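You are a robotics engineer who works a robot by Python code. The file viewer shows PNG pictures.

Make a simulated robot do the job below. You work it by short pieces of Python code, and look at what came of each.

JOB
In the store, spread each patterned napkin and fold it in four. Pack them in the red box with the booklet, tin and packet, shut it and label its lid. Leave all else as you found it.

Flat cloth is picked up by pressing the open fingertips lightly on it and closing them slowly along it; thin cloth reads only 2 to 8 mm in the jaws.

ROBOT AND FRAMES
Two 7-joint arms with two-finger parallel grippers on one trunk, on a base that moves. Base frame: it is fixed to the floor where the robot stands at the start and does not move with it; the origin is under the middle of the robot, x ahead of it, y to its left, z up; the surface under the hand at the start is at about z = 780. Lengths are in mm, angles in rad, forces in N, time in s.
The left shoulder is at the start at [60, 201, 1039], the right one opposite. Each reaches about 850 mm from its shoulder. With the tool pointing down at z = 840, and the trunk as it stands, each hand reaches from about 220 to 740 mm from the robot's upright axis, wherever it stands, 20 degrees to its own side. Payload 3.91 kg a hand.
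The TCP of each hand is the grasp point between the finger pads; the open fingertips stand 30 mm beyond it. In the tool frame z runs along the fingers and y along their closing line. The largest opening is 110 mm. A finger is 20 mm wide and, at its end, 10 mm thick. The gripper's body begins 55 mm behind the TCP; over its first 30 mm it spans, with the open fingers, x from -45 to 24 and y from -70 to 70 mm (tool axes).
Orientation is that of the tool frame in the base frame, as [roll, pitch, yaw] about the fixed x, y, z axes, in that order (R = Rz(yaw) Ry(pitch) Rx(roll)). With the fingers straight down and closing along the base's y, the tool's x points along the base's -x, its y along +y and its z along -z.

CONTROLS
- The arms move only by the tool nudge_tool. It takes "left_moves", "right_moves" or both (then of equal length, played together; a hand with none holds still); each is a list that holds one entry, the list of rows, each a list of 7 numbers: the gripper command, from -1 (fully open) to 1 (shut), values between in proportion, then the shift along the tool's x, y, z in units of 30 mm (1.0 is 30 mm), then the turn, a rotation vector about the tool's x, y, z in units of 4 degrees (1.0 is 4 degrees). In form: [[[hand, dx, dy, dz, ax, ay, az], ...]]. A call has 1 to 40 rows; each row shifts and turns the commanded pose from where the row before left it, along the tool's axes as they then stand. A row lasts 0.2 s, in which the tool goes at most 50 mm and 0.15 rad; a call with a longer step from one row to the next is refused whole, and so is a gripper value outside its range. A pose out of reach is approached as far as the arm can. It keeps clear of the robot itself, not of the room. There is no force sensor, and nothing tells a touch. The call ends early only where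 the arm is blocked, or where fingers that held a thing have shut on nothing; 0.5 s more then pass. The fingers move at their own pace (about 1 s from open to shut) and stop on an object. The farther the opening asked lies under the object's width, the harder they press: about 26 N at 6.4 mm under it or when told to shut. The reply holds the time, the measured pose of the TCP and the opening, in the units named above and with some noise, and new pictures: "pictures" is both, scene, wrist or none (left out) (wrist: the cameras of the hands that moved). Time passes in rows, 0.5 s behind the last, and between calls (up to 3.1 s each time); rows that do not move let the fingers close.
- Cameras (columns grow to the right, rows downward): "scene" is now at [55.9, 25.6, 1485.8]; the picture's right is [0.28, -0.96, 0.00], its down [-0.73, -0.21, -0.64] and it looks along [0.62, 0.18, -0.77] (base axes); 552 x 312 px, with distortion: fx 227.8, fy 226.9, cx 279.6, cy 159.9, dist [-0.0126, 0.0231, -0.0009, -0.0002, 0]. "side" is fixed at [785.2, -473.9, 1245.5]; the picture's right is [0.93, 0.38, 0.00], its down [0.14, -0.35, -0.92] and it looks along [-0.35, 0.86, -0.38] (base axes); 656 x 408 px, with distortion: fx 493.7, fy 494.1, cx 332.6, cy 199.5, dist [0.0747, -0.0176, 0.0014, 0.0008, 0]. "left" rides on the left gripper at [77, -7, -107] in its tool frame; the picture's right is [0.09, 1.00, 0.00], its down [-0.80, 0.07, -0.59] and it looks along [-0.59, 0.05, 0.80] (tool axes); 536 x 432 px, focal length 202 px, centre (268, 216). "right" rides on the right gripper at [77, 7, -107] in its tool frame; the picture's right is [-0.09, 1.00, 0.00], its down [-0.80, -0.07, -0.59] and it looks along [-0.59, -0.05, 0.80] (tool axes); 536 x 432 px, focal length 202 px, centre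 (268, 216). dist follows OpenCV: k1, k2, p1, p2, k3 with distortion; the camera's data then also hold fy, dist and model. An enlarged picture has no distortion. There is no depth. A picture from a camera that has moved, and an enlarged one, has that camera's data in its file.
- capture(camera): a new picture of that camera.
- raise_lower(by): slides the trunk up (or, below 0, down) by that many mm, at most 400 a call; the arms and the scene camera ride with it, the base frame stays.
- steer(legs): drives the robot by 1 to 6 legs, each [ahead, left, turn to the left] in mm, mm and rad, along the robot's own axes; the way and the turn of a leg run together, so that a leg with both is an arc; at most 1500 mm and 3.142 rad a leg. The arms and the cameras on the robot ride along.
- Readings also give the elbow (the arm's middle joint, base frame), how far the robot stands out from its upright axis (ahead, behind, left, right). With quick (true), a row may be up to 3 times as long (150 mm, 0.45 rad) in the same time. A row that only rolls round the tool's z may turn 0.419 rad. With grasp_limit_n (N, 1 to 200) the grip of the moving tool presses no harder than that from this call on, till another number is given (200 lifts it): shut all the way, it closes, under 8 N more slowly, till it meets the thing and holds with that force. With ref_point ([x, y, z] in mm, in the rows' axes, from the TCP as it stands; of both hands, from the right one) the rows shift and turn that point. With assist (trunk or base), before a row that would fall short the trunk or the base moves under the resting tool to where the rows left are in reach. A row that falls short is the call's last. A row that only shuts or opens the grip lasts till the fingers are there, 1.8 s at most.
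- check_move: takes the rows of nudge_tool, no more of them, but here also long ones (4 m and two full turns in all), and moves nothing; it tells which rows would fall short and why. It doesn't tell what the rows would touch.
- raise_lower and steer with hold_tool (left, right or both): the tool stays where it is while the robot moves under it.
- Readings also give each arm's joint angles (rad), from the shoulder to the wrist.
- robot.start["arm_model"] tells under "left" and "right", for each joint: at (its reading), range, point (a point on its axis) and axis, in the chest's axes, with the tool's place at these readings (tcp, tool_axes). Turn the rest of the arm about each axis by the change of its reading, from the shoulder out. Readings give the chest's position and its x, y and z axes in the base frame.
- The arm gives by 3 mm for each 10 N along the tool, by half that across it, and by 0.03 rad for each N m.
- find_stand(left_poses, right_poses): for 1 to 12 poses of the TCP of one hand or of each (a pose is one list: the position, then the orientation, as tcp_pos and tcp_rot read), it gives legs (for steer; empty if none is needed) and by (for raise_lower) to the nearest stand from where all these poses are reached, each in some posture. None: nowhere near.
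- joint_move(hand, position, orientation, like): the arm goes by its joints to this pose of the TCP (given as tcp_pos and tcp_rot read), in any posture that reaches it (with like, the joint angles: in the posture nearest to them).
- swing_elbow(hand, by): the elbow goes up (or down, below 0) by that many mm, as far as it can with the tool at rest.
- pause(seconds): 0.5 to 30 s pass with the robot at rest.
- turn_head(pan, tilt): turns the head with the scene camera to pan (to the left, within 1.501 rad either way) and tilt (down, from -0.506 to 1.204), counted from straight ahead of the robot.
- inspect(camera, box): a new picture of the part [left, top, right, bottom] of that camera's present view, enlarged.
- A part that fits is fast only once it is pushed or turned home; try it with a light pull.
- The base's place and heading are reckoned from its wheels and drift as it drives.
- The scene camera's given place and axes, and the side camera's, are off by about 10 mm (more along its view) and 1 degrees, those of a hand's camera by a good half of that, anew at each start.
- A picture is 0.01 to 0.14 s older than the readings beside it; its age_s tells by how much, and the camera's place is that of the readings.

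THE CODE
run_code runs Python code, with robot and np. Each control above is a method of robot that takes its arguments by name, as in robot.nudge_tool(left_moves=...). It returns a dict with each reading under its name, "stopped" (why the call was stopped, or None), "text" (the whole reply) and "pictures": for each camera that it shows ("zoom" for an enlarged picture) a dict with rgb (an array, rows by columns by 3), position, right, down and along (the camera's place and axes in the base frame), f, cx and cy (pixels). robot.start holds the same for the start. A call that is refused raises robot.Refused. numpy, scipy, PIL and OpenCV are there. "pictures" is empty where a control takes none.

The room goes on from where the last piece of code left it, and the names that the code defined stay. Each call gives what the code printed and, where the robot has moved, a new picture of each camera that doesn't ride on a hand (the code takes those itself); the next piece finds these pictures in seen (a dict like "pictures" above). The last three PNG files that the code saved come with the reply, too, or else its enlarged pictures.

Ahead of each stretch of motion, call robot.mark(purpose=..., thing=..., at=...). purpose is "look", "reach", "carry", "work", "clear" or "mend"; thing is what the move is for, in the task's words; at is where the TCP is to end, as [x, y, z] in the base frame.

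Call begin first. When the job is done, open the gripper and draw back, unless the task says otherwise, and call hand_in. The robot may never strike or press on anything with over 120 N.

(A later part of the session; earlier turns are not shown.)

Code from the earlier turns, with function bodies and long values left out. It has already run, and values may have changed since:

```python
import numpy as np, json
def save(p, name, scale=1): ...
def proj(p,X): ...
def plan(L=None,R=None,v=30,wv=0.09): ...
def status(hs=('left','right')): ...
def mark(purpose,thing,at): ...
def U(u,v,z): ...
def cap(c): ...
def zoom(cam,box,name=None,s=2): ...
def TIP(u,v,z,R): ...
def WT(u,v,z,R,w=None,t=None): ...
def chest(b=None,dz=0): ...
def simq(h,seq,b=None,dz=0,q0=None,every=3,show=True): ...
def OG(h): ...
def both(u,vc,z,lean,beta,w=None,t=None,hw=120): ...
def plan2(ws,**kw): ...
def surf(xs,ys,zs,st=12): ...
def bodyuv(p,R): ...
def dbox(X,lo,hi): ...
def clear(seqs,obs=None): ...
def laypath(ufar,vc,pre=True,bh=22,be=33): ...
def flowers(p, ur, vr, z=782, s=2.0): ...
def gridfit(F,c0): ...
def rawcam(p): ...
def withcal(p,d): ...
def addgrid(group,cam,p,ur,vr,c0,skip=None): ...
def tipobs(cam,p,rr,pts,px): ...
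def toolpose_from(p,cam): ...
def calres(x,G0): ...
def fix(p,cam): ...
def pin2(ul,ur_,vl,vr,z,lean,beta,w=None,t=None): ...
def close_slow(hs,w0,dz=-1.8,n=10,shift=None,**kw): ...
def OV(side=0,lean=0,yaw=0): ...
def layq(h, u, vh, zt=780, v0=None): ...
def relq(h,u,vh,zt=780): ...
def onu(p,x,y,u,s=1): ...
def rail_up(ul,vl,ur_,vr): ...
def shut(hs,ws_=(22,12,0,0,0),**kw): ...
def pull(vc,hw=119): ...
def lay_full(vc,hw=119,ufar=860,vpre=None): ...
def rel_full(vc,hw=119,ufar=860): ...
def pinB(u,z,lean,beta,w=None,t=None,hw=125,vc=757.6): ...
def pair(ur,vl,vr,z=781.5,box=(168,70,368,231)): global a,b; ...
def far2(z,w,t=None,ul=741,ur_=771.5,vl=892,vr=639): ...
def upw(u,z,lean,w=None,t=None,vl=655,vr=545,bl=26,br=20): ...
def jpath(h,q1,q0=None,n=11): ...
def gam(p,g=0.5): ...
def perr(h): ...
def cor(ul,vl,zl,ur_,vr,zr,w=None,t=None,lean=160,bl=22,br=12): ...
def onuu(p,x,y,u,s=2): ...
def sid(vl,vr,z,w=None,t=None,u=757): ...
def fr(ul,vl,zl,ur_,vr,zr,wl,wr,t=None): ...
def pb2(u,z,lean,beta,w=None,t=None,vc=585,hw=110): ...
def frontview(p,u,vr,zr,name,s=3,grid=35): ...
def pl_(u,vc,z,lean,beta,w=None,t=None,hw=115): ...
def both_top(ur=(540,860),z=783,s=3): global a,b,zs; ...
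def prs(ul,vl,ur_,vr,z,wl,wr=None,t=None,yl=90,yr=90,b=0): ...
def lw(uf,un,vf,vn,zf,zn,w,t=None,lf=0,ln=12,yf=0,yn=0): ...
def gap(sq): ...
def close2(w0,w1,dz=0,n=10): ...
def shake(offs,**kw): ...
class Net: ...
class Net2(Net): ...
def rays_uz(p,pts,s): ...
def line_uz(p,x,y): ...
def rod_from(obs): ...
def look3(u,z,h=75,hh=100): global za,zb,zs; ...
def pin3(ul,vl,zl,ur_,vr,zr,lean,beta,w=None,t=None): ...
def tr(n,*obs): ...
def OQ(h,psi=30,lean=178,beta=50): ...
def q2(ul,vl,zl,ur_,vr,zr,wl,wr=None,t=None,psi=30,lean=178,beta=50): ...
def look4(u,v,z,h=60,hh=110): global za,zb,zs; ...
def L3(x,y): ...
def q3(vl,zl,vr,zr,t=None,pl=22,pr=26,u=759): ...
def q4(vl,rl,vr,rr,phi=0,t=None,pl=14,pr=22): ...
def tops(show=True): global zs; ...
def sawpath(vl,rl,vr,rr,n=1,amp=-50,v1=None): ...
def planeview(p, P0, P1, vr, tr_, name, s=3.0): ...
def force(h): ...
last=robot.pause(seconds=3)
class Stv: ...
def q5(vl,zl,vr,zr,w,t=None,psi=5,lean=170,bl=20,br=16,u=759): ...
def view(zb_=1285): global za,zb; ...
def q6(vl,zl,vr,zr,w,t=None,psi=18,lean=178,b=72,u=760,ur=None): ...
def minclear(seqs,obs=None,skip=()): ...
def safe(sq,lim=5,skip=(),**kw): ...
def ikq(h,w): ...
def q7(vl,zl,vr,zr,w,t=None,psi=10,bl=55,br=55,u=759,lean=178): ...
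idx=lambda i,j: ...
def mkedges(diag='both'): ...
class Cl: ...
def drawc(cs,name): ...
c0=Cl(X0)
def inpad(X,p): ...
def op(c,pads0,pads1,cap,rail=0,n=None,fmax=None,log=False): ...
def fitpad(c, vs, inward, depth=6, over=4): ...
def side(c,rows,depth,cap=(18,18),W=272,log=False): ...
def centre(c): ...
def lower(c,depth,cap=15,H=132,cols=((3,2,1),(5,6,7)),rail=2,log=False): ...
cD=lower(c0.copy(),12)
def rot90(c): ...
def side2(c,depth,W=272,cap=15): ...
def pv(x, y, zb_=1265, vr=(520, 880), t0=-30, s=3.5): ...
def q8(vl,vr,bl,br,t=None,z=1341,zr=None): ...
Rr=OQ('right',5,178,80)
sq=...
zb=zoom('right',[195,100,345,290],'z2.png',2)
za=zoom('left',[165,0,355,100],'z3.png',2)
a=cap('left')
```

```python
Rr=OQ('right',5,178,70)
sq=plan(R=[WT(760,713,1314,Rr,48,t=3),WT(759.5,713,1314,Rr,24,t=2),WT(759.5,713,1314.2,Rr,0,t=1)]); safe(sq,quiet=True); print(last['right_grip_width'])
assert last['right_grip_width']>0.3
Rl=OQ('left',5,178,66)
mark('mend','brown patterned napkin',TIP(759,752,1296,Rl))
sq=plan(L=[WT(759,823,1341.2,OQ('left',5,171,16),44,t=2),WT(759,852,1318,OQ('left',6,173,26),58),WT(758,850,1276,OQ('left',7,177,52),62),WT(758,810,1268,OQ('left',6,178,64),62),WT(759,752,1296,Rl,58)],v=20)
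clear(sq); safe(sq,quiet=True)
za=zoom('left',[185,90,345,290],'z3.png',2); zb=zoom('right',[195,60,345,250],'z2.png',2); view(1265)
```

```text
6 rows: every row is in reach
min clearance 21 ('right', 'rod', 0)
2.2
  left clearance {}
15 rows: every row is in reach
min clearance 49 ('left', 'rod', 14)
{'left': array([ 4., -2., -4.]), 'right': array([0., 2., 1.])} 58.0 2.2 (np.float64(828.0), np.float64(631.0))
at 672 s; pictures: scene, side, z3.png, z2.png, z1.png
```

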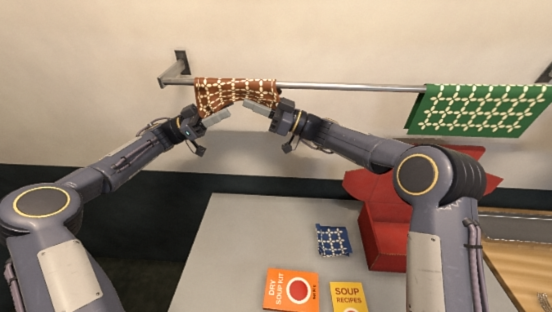

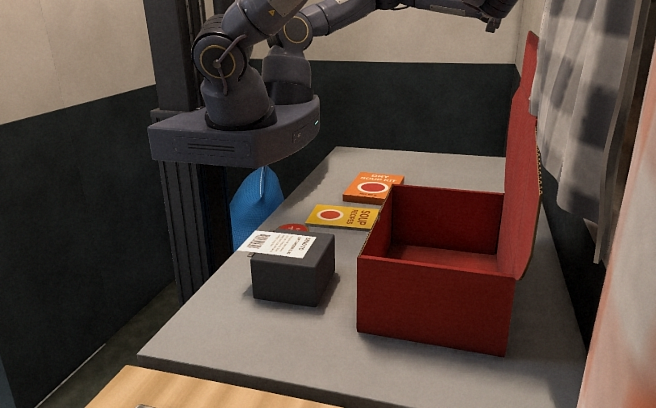

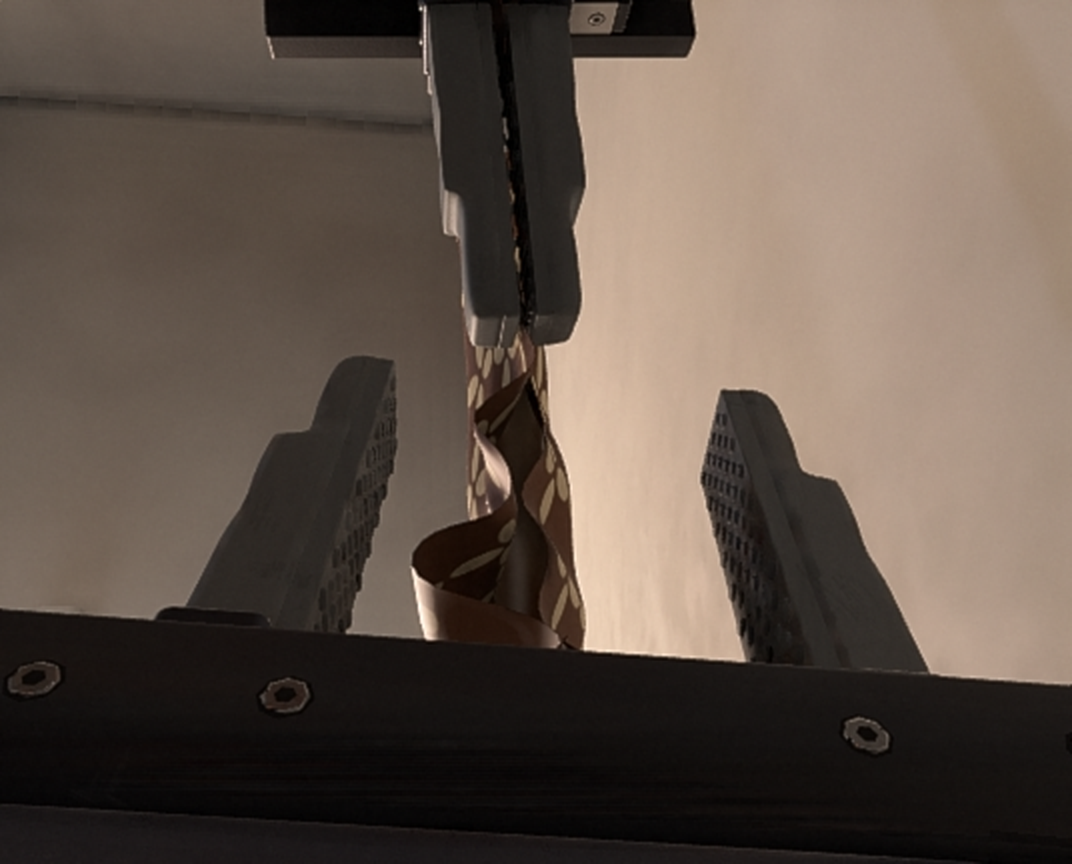

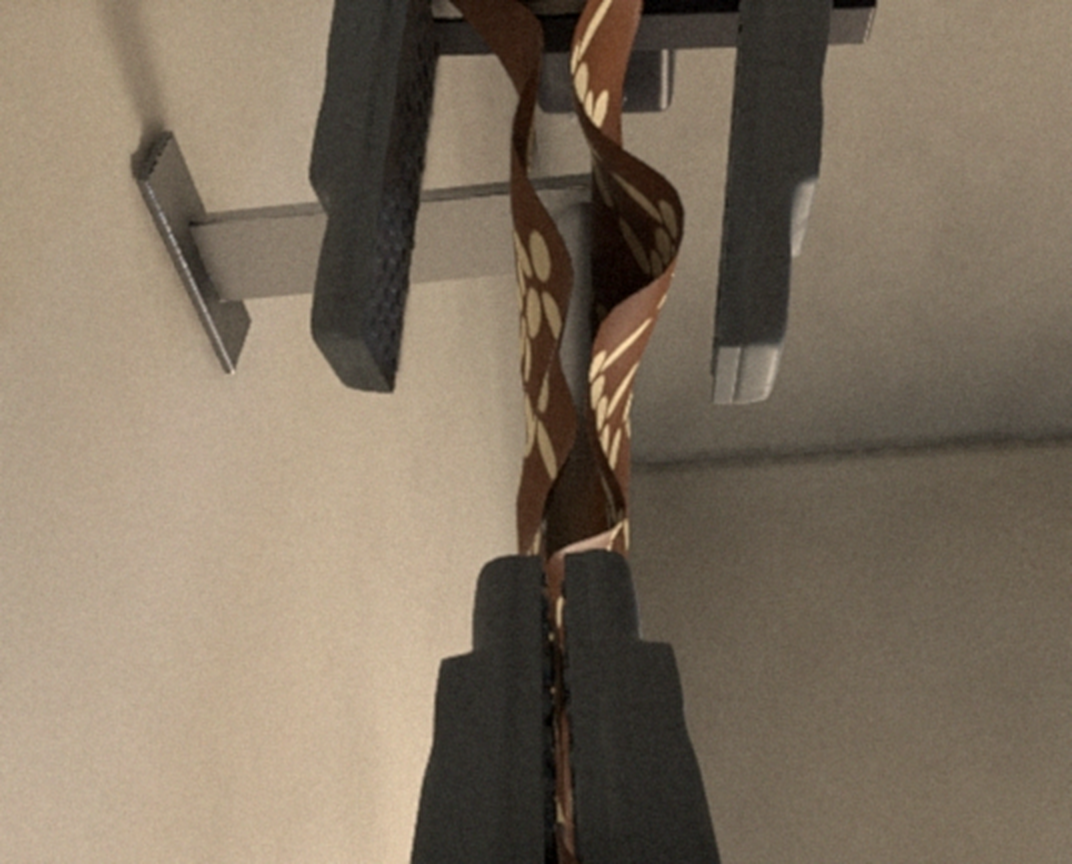

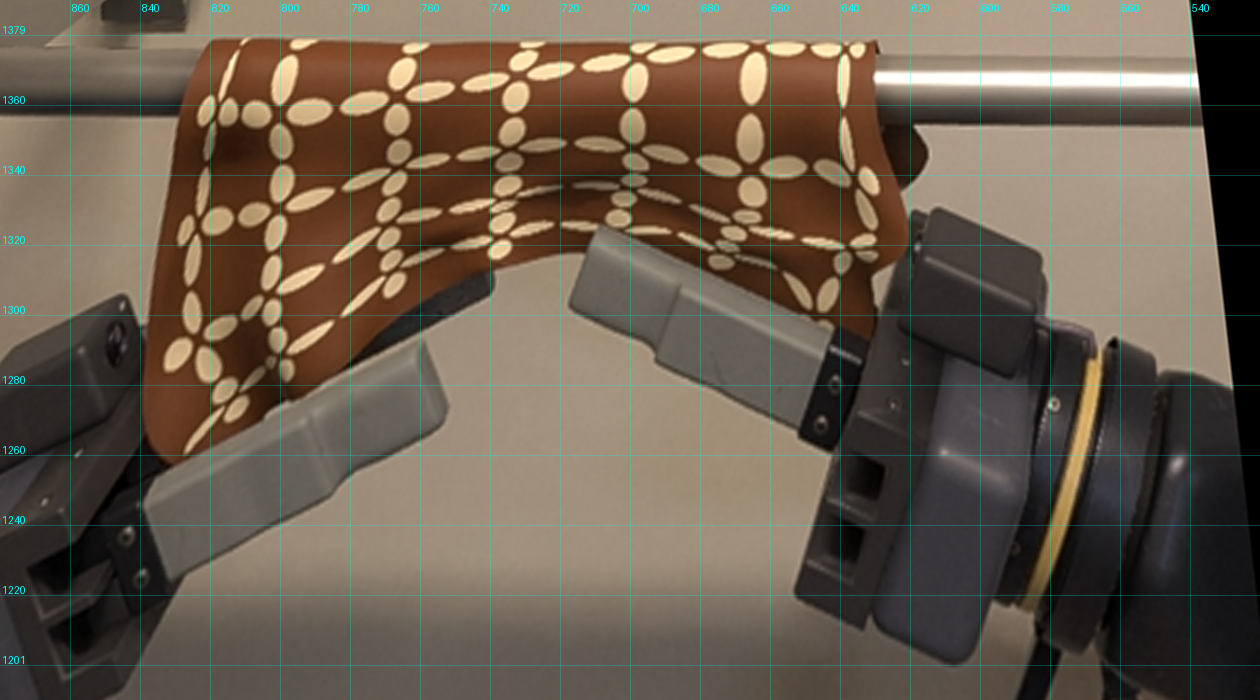

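```python
for n,(p,q) in {'F1':((477,425),(625,520)),'F2':((512,490),(592,400)),'F3':((413,560),(683,225)),'B1':((545,440),(543,520)),'B2':((522,495),(573,430)),'B3':((545,570),(562,340)),'B4':((540,610),(571,265))}.items():
    tr(n,(za,)+p,(zb,)+q)
```

```text
F1 [ 747.7  737.2 1317.3] [0.4, 0.4]
F2 [ 753.7  759.3 1307.9] [0.3, 0.3]
F3 [ 736.1  784.1 1290. ] [0.6, 0.6]
B1 [ 762.7  739.4 1318.7] [0.8, 0.8]
B2 [ 756.9  757.1 1312.9] [1.1, 1.1]
B3 [ 759.6  776.9 1307. ] [0.7, 0.7]
B4 [ 757.4  788.6 1298.7] [0.9, 0.9]
at 672 s; pictures: none, as the robot has not moved
```

```python
Rl=OQ('left',5,178,64)
sq=plan(L=[WT(758,749,1310.5,Rl,52,t=3),WT(759,749,1310.5,Rl,24,t=2),WT(759,749,1310.7,Rl,0,t=1)]); safe(sq,quiet=True); print(last['left_grip_width'])
assert last['left_grip_width']>0.3
def q9(vl,zl,bl,vr,zr,br,t=None,w=0,psi=5):
    return {'left':WT(759,vl,zl,OQ('left',psi,178,bl),w,t),'right':WT(759,vr,zr,OQ('right',psi,178,br),w,t)}
mark('mend','brown patterned napkin',TIP(759,746,1286,Rl))
sq=plan2([q9(747,1288,78,712,1292,79,t=6)]); print(gap(sq).min()); safe(sq,quiet=True)
za=zoom('left',[185,90,345,290],'z3.png',2); zb=zoom('right',[195,60,345,250],'z2.png',2); view(1285)
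```

```text
6 rows: every row is in reach
min clearance 38 ('left', 'rod', 5)
2.0
162.0
6 rows: every row is in reach
min clearance 25 ('right', 'rod', 0)
{'left': array([ 6.,  0., -1.]), 'right': array([-1.,  2.,  2.])} 2.0 2.2 (np.float64(824.0), np.float64(636.0))
at 676 s; pictures: scene, side, z3.png, z2.png, z1.png
```

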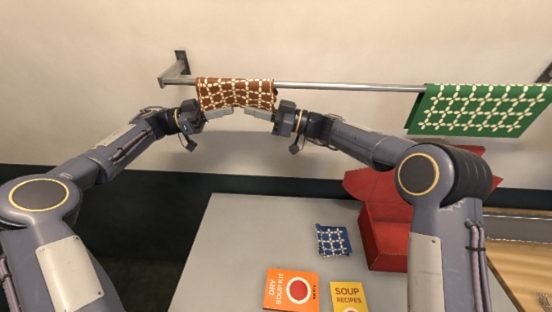

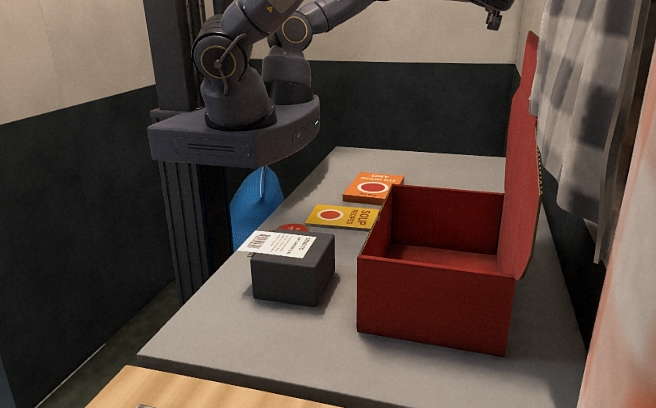

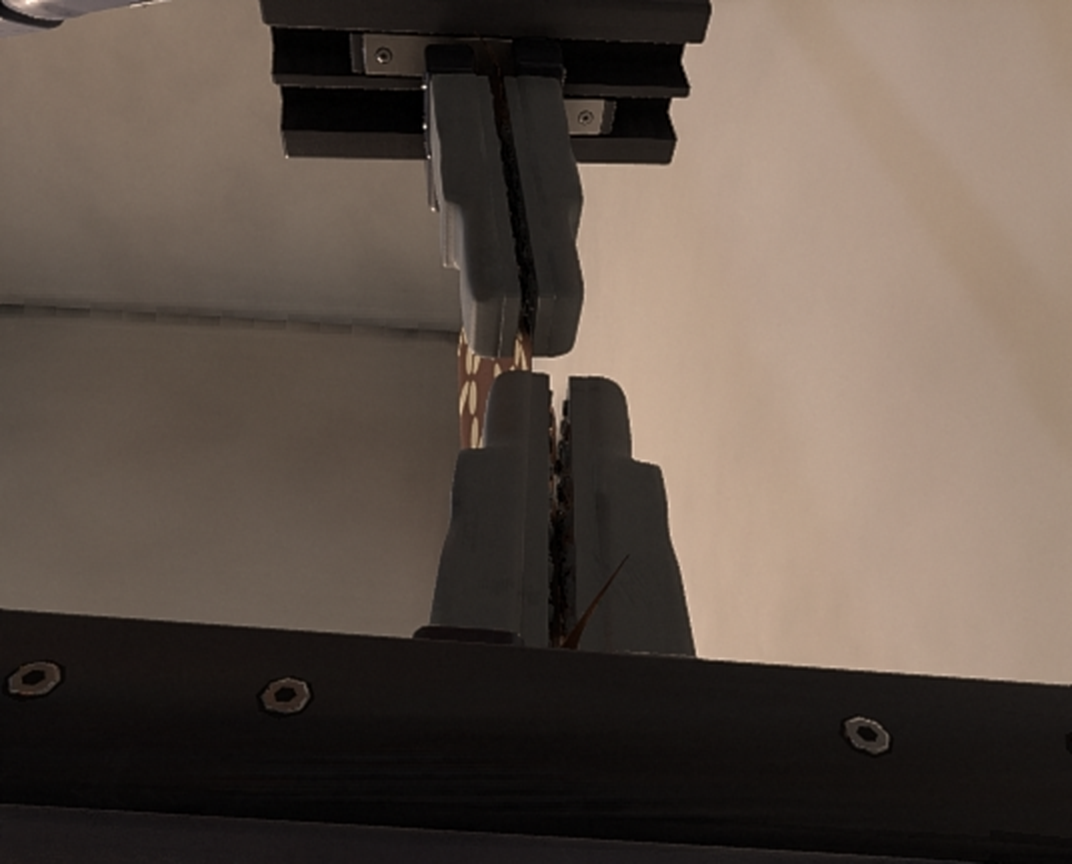

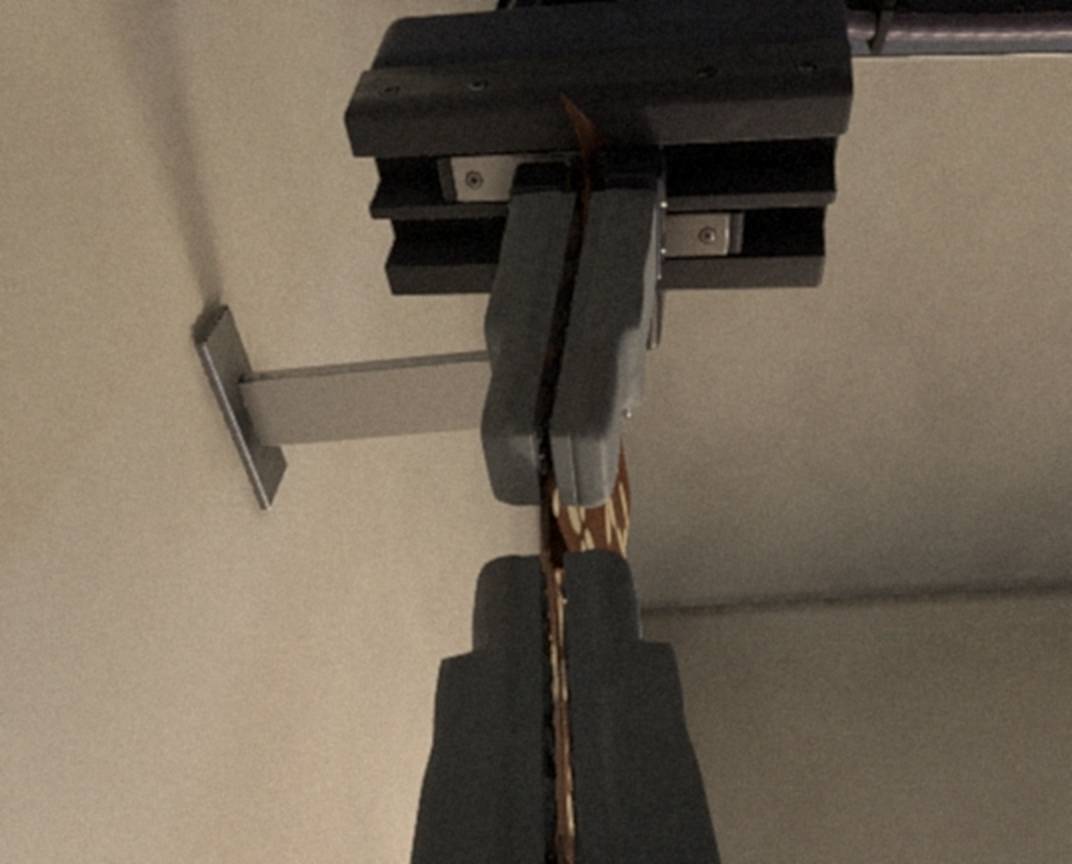

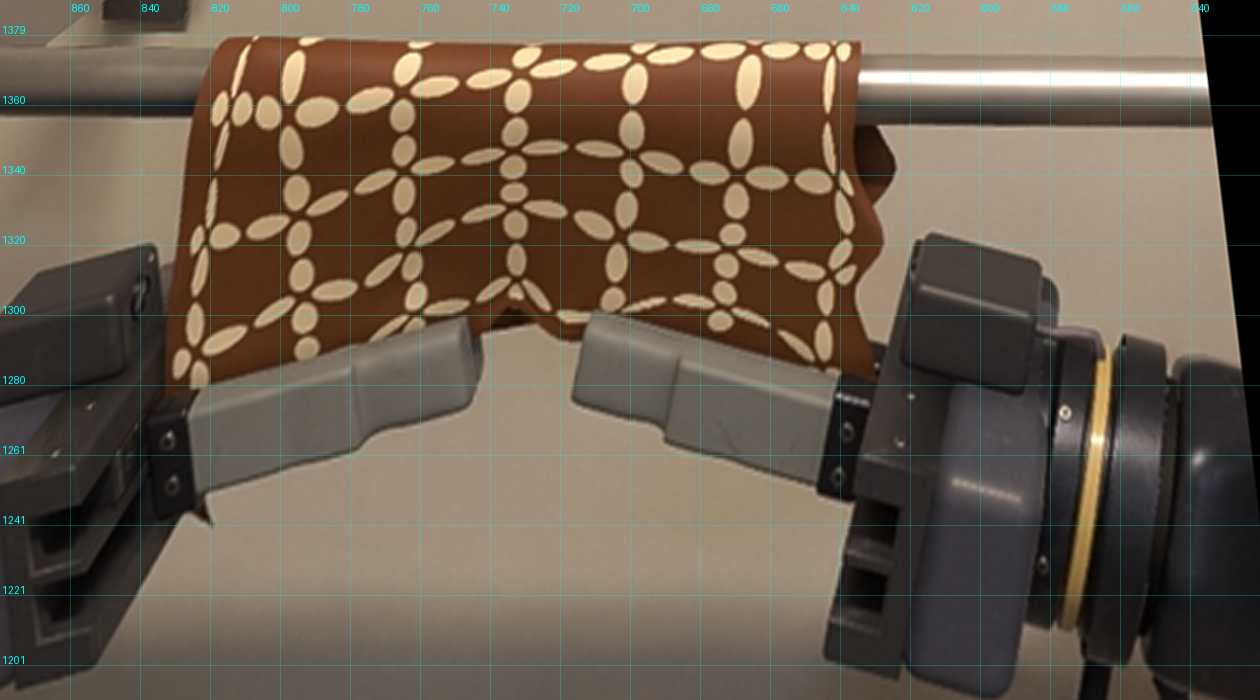

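```python
sq=plan2([q9(749,1263,93,708,1264,89,t=7)]); safe(sq,quiet=True)
za=zoom('left',[185,90,345,290],'z3.png',2); zb=zoom('right',[195,60,345,250],'z2.png',2); view(1265)
```

```text
7 rows: every row is in reach
min clearance 13 ('left', 'bracket', 6)
{'left': array([ 2., -2.,  6.]), 'right': array([0., 2., 2.])} 2.0 2.2 (np.float64(819.0), np.float64(637.0))
at 678 s; pictures: scene, side, z3.png, z2.png, z1.png
```

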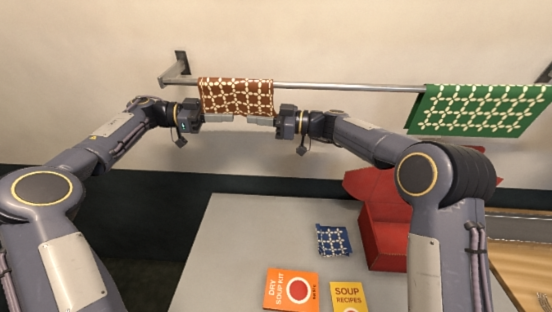

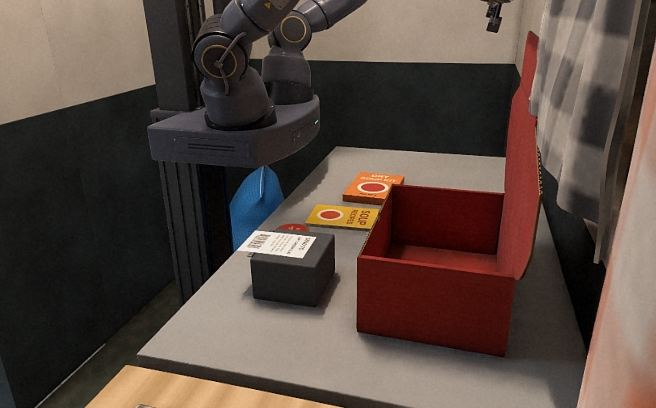

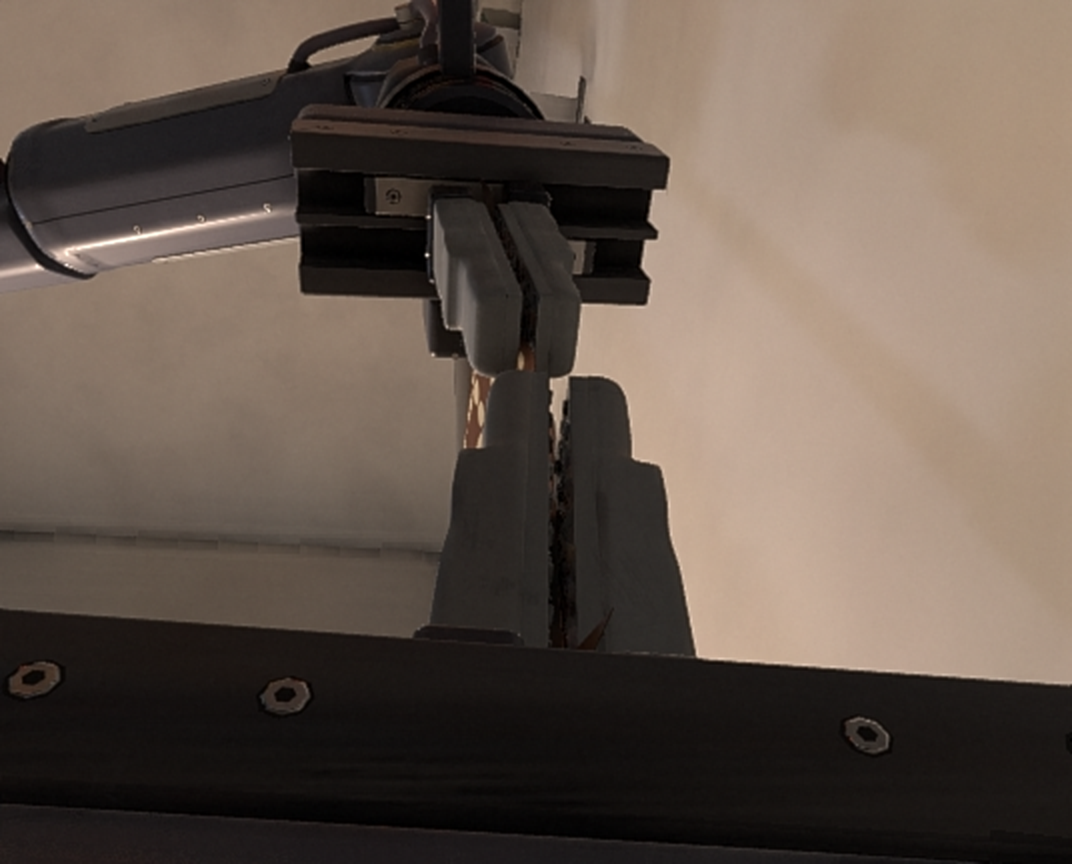

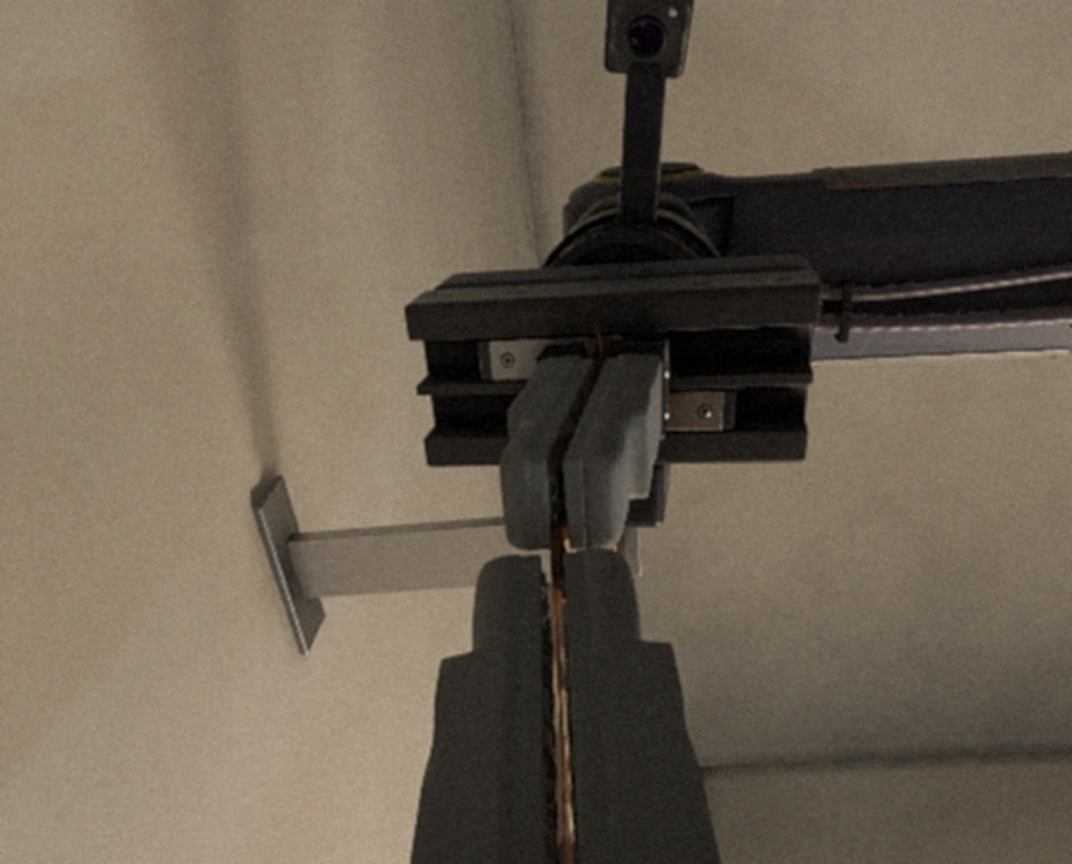

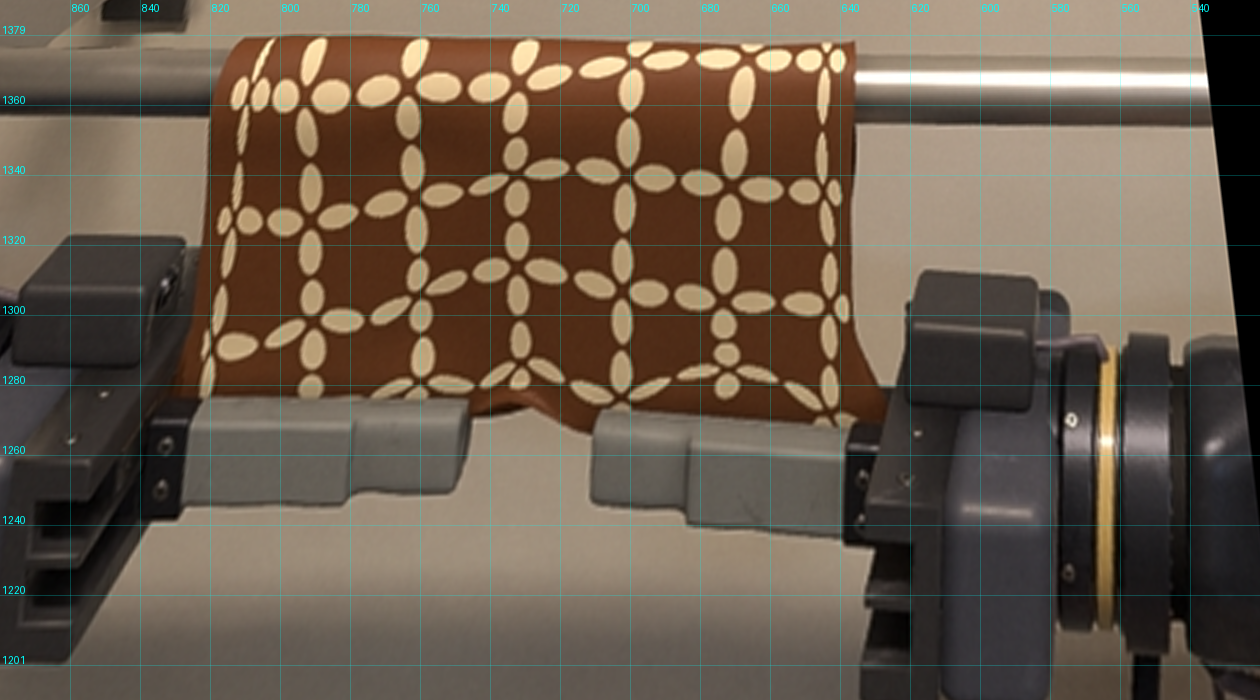

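```python
sq=plan2([q9(750,1252,96,706,1250,92,t=6)]); safe(sq,quiet=True)
view(1255)
```

```text
6 rows: every row is in reach
min clearance 13 ('left', 'bracket', 5)
{'left': array([ 0., -3., 28.]), 'right': array([0., 3., 6.])} 2.0 2.2 (np.float64(819.0), np.float64(641.0))
at 679 s; pictures: scene, side, z1.png
```

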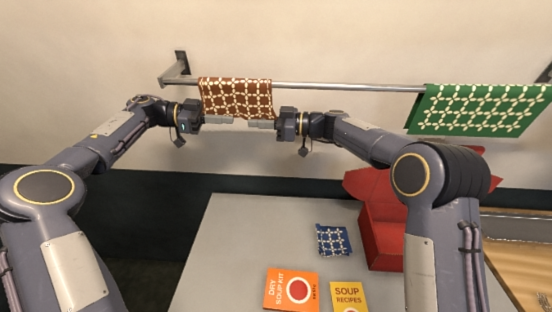

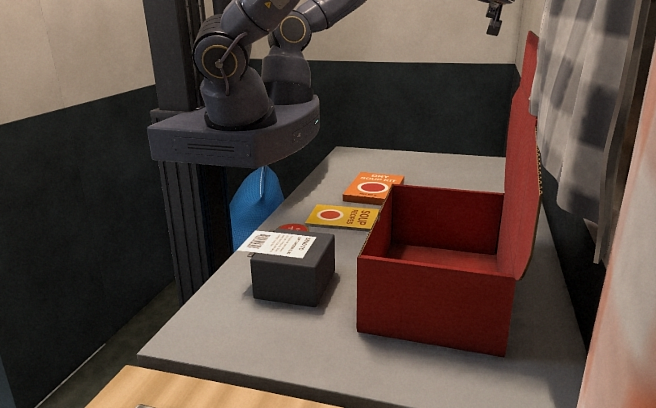

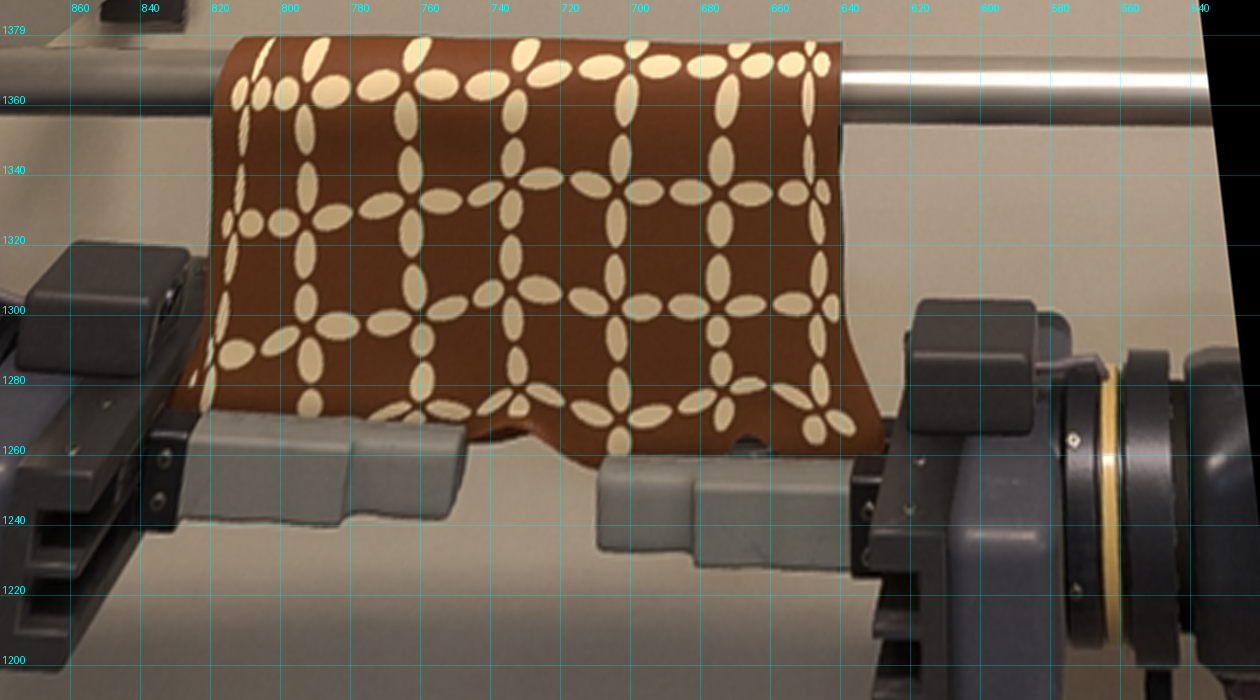

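```python
sq=plan2([q9(750,1259,94,704,1240,94,t=6)]); safe(sq,quiet=True)
view(1255)
def corners(c,W=281,H=281,n=60,rail=0,log=True):
    centre(c); vs=[idx(0,0),idx(8,0),idx(0,8),idx(8,8)]; T=np.array([[-W/2,-H/2],[W/2,-H/2],[-W/2,H/2],[W/2,H/2]]); 
    for k in range(n):
        d=(T-c.X[vs])/(n-k); cl=[(v,a[0],a[1],200,200) for v,a in zip(vs,d)]
        if rail:
            for i in range(9):
                j=np.argmin(abs(c.X.reshape(9,9,2)[i,:,1])); cl.append((idx(i,j),0,0,rail,0.01))
        F=c.step(cl)
        if log and (k%10==0 or k>n-6): print(k,'%.2f'%c.area(),np.linalg.norm(F[:4],axis=1).round(0))
    return c
cI=corners(c0.copy(),276,276); cJ=corners(cD.copy(),276,276); cK=corners(cD.copy(),268,268,log=False)
drawc([cI,cJ,cK],'sim.png')
```

```text
6 rows: every row is in reach
min clearance 13 ('left', 'bracket', 0)
{'left': array([ 1., -1.,  4.]), 'right': array([-3., -0.,  2.])} 2.0 2.0 (np.float64(819.0), np.float64(650.0))
0 0.45 [3. 2. 1. 2.]
10 0.45 [3. 3. 3. 3.]
20 0.45 [3. 4. 5. 3.]
30 0.45 [5. 9. 9. 5.]
40 0.48 [18. 19. 16. 17.]
50 0.60 [27. 56. 29. 54.]
55 0.69 [54. 36. 75. 53.]
56 0.70 [75. 77. 51. 54.]
57 0.72 [66. 54. 62. 56.]
58 0.73 [64. 78. 65. 78.]
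59 0.74 [61. 81. 64. 81.]
0 0.64 [3. 4. 6. 2.]
10 0.64 [7. 6. 9. 5.]
20 0.65 [ 9. 10. 11.  8.]
30 0.66 [12. 11. 13.  9.]
40 0.66 [43. 15. 44. 12.]
50 0.66 [45. 46. 45. 48.]
55 0.69 [50. 52. 72. 72.]
56 0.70 [53. 52. 57. 57.]
57 0.70 [55. 58. 54. 53.]
58 0.71 [55. 60. 58. 60.]
59 0.72 [76. 80. 77. 79.]
at 681 s; pictures: scene, side, z1.png, sim.png
```

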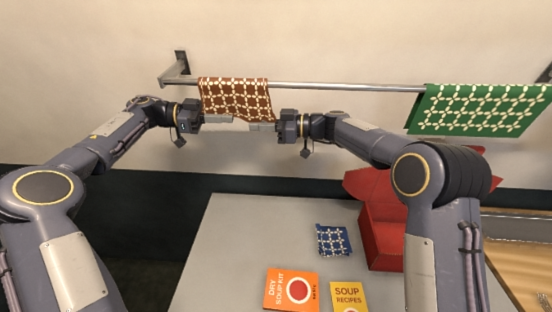

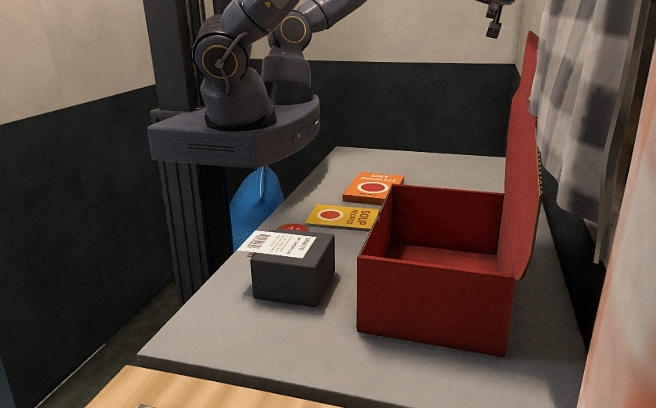

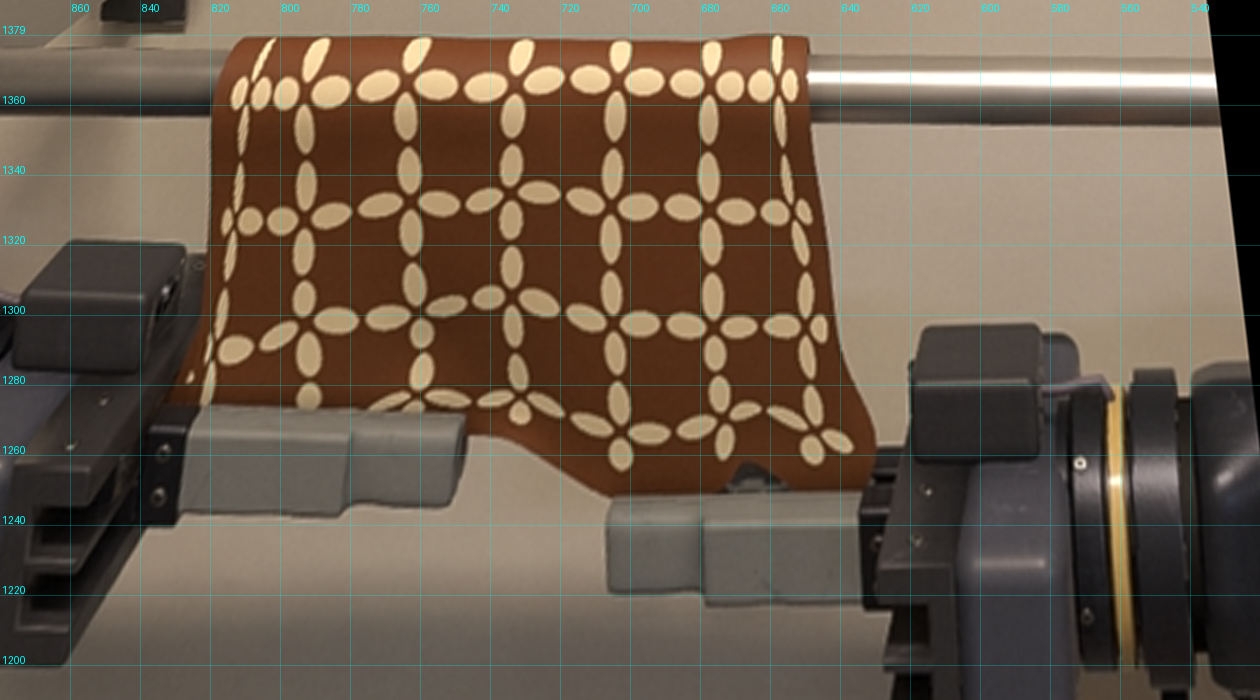

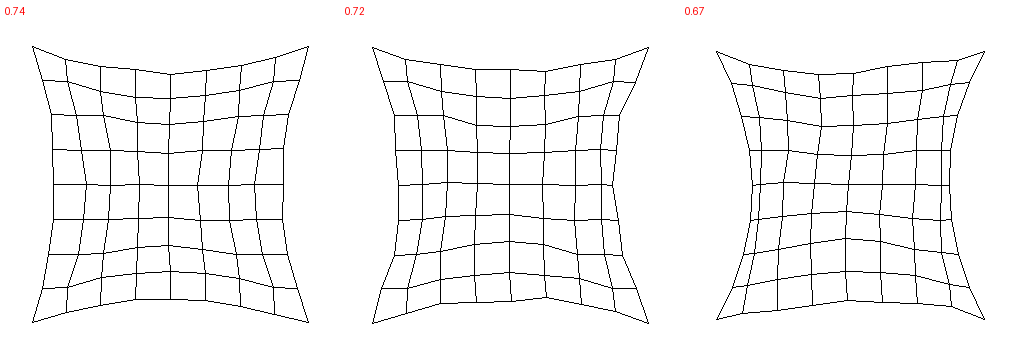

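```python
Rr3=OQ('right',9,178,72)
mark('mend','brown patterned napkin',TIP(759,600,1238,Rr3))
sq=plan(L=[WT(759,750,1263,OQ('left',5,178,92),0,t=2),WT(759,750,1263.2,OQ('left',5,178,92),0,t=2),WT(759,750,1263,OQ('left',5,178,92),0),WT(759,750,1263.2,OQ('left',5,178,92),0)],
        R=[WT(759,705,1247,OQ('right',5,178,92),0,t=2),WT(759,703,1244,OQ('right',5,178,90),40,t=2),WT(759,655,1226,OQ('right',7,178,82),54),WT(759,602,1238,Rr3,60)],v=22)
clear(sq); safe(sq,quiet=True)
za=zoom('left',[185,70,345,250],'z3.png',2); zb=zoom('right',[175,90,365,300],'z2.png',2); view(1255)
```

```text
left clearance {'rod': (33, 0), 'bracket': (15, 0)}
  right clearance {'lid': (28, 8), 'wingL': (23, 8), 'rod': (44, 0)}
9 rows: every row is in reach
min clearance 15 ('left', 'bracket', 0)
{'left': array([ 3., -0., -0.]), 'right': array([-1., -3.,  5.])} 2.0 59.9 (np.float64(819.0), np.float64(648.0))
at 683 s; pictures: scene, side, z3.png, z2.png, z1.png
```

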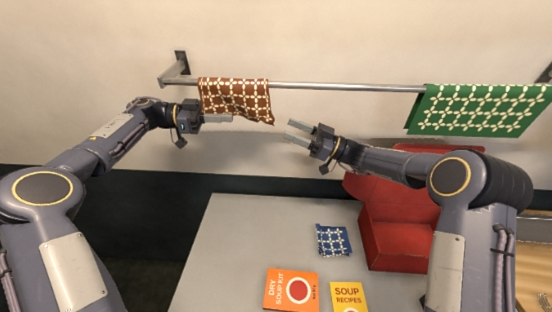

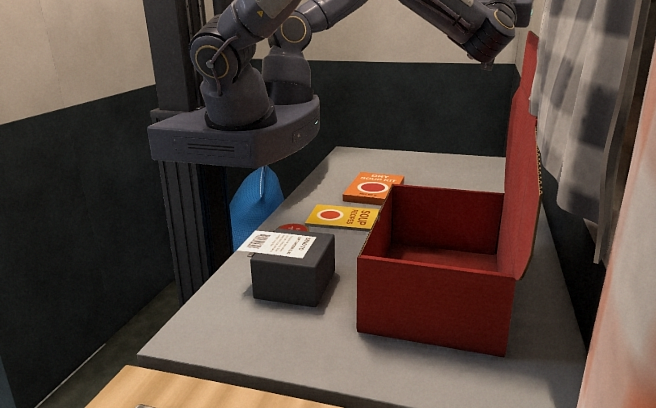

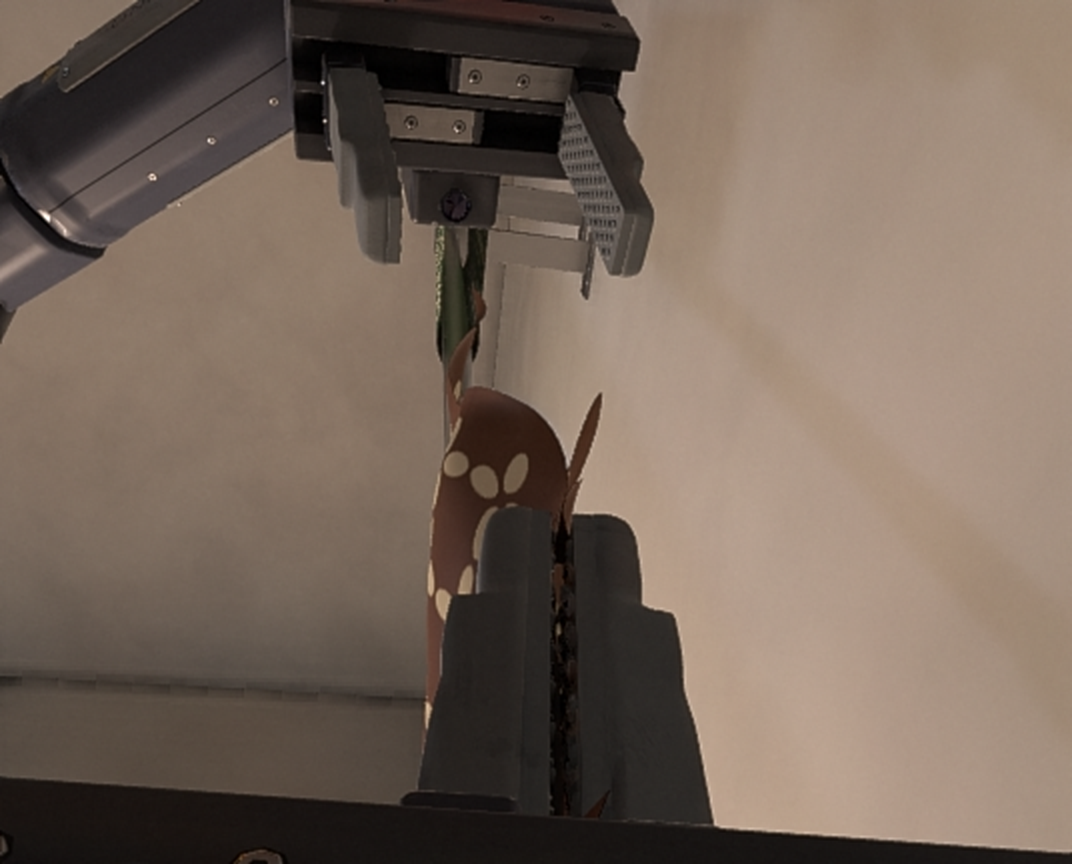

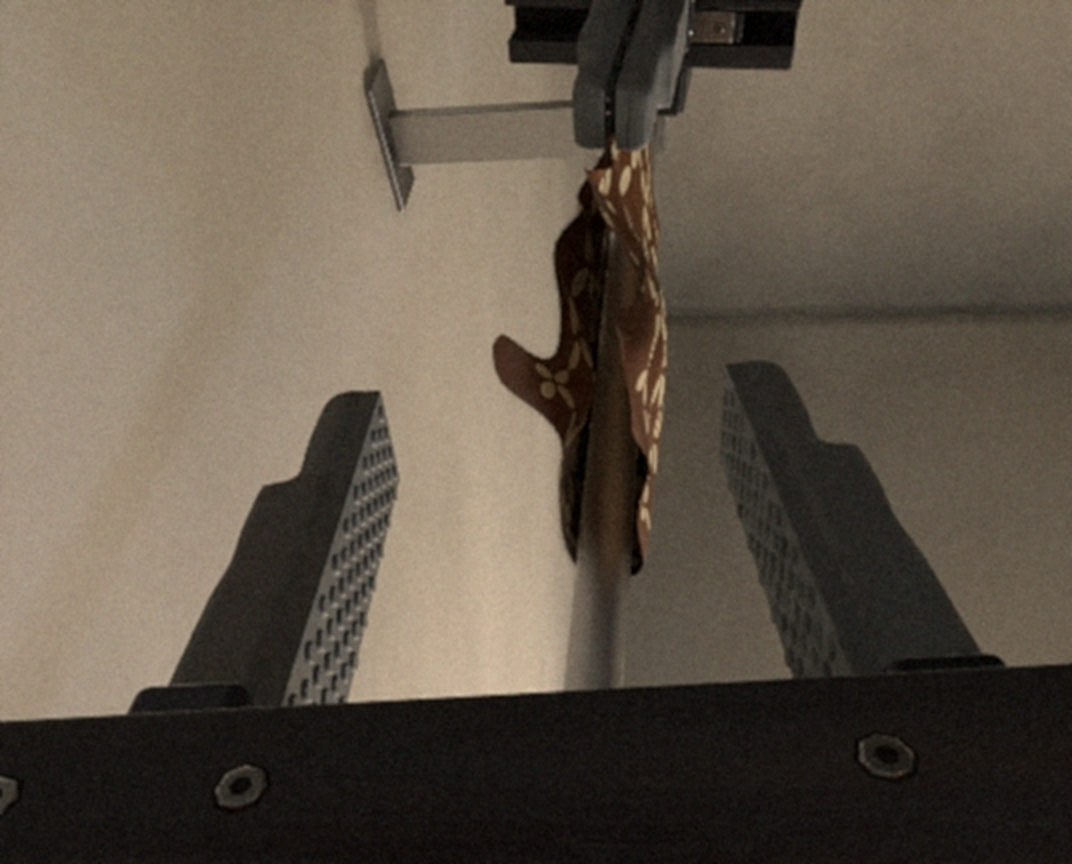

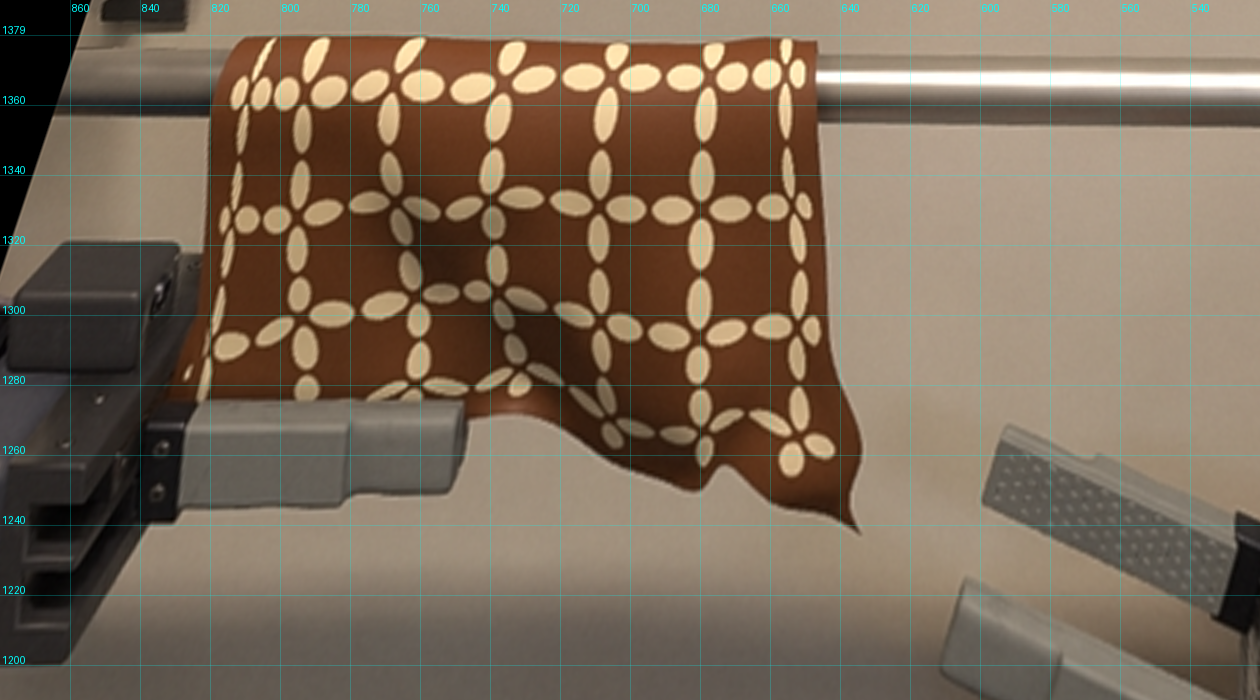

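```python
tr('back R corner',(zb,501,337),(za,601,394))
tr('front R corner',pv(861,534,1255),(za,481,295))
tr('front R c1',pv(862,450,1255),(zb,647,465))
tr('front R flower11',pv(798,438,1255),(zb,650,385))
print(proj(zb,np.array([U(753,638,1240)]))*2)
za2=zoom('left',[225,115,295,190],'z3.png',2); zb2=zoom('right',[250,130,320,240],'z2.png',2)
```

```text
back R corner [ 780.1  652.8 1263.4] [0.7, 0.7]
front R corner [ 747.8  633.4 1247. ] [0.7, 0.7]
front R c1 [ 741.5  629.2 1275.6] [4.8, 4.8]
front R flower11 [ 743.4  649.9 1274.8] [1.2, 1.2]
[[601.8 302.5]]
at 683 s; pictures: z3.png, z2.png
```

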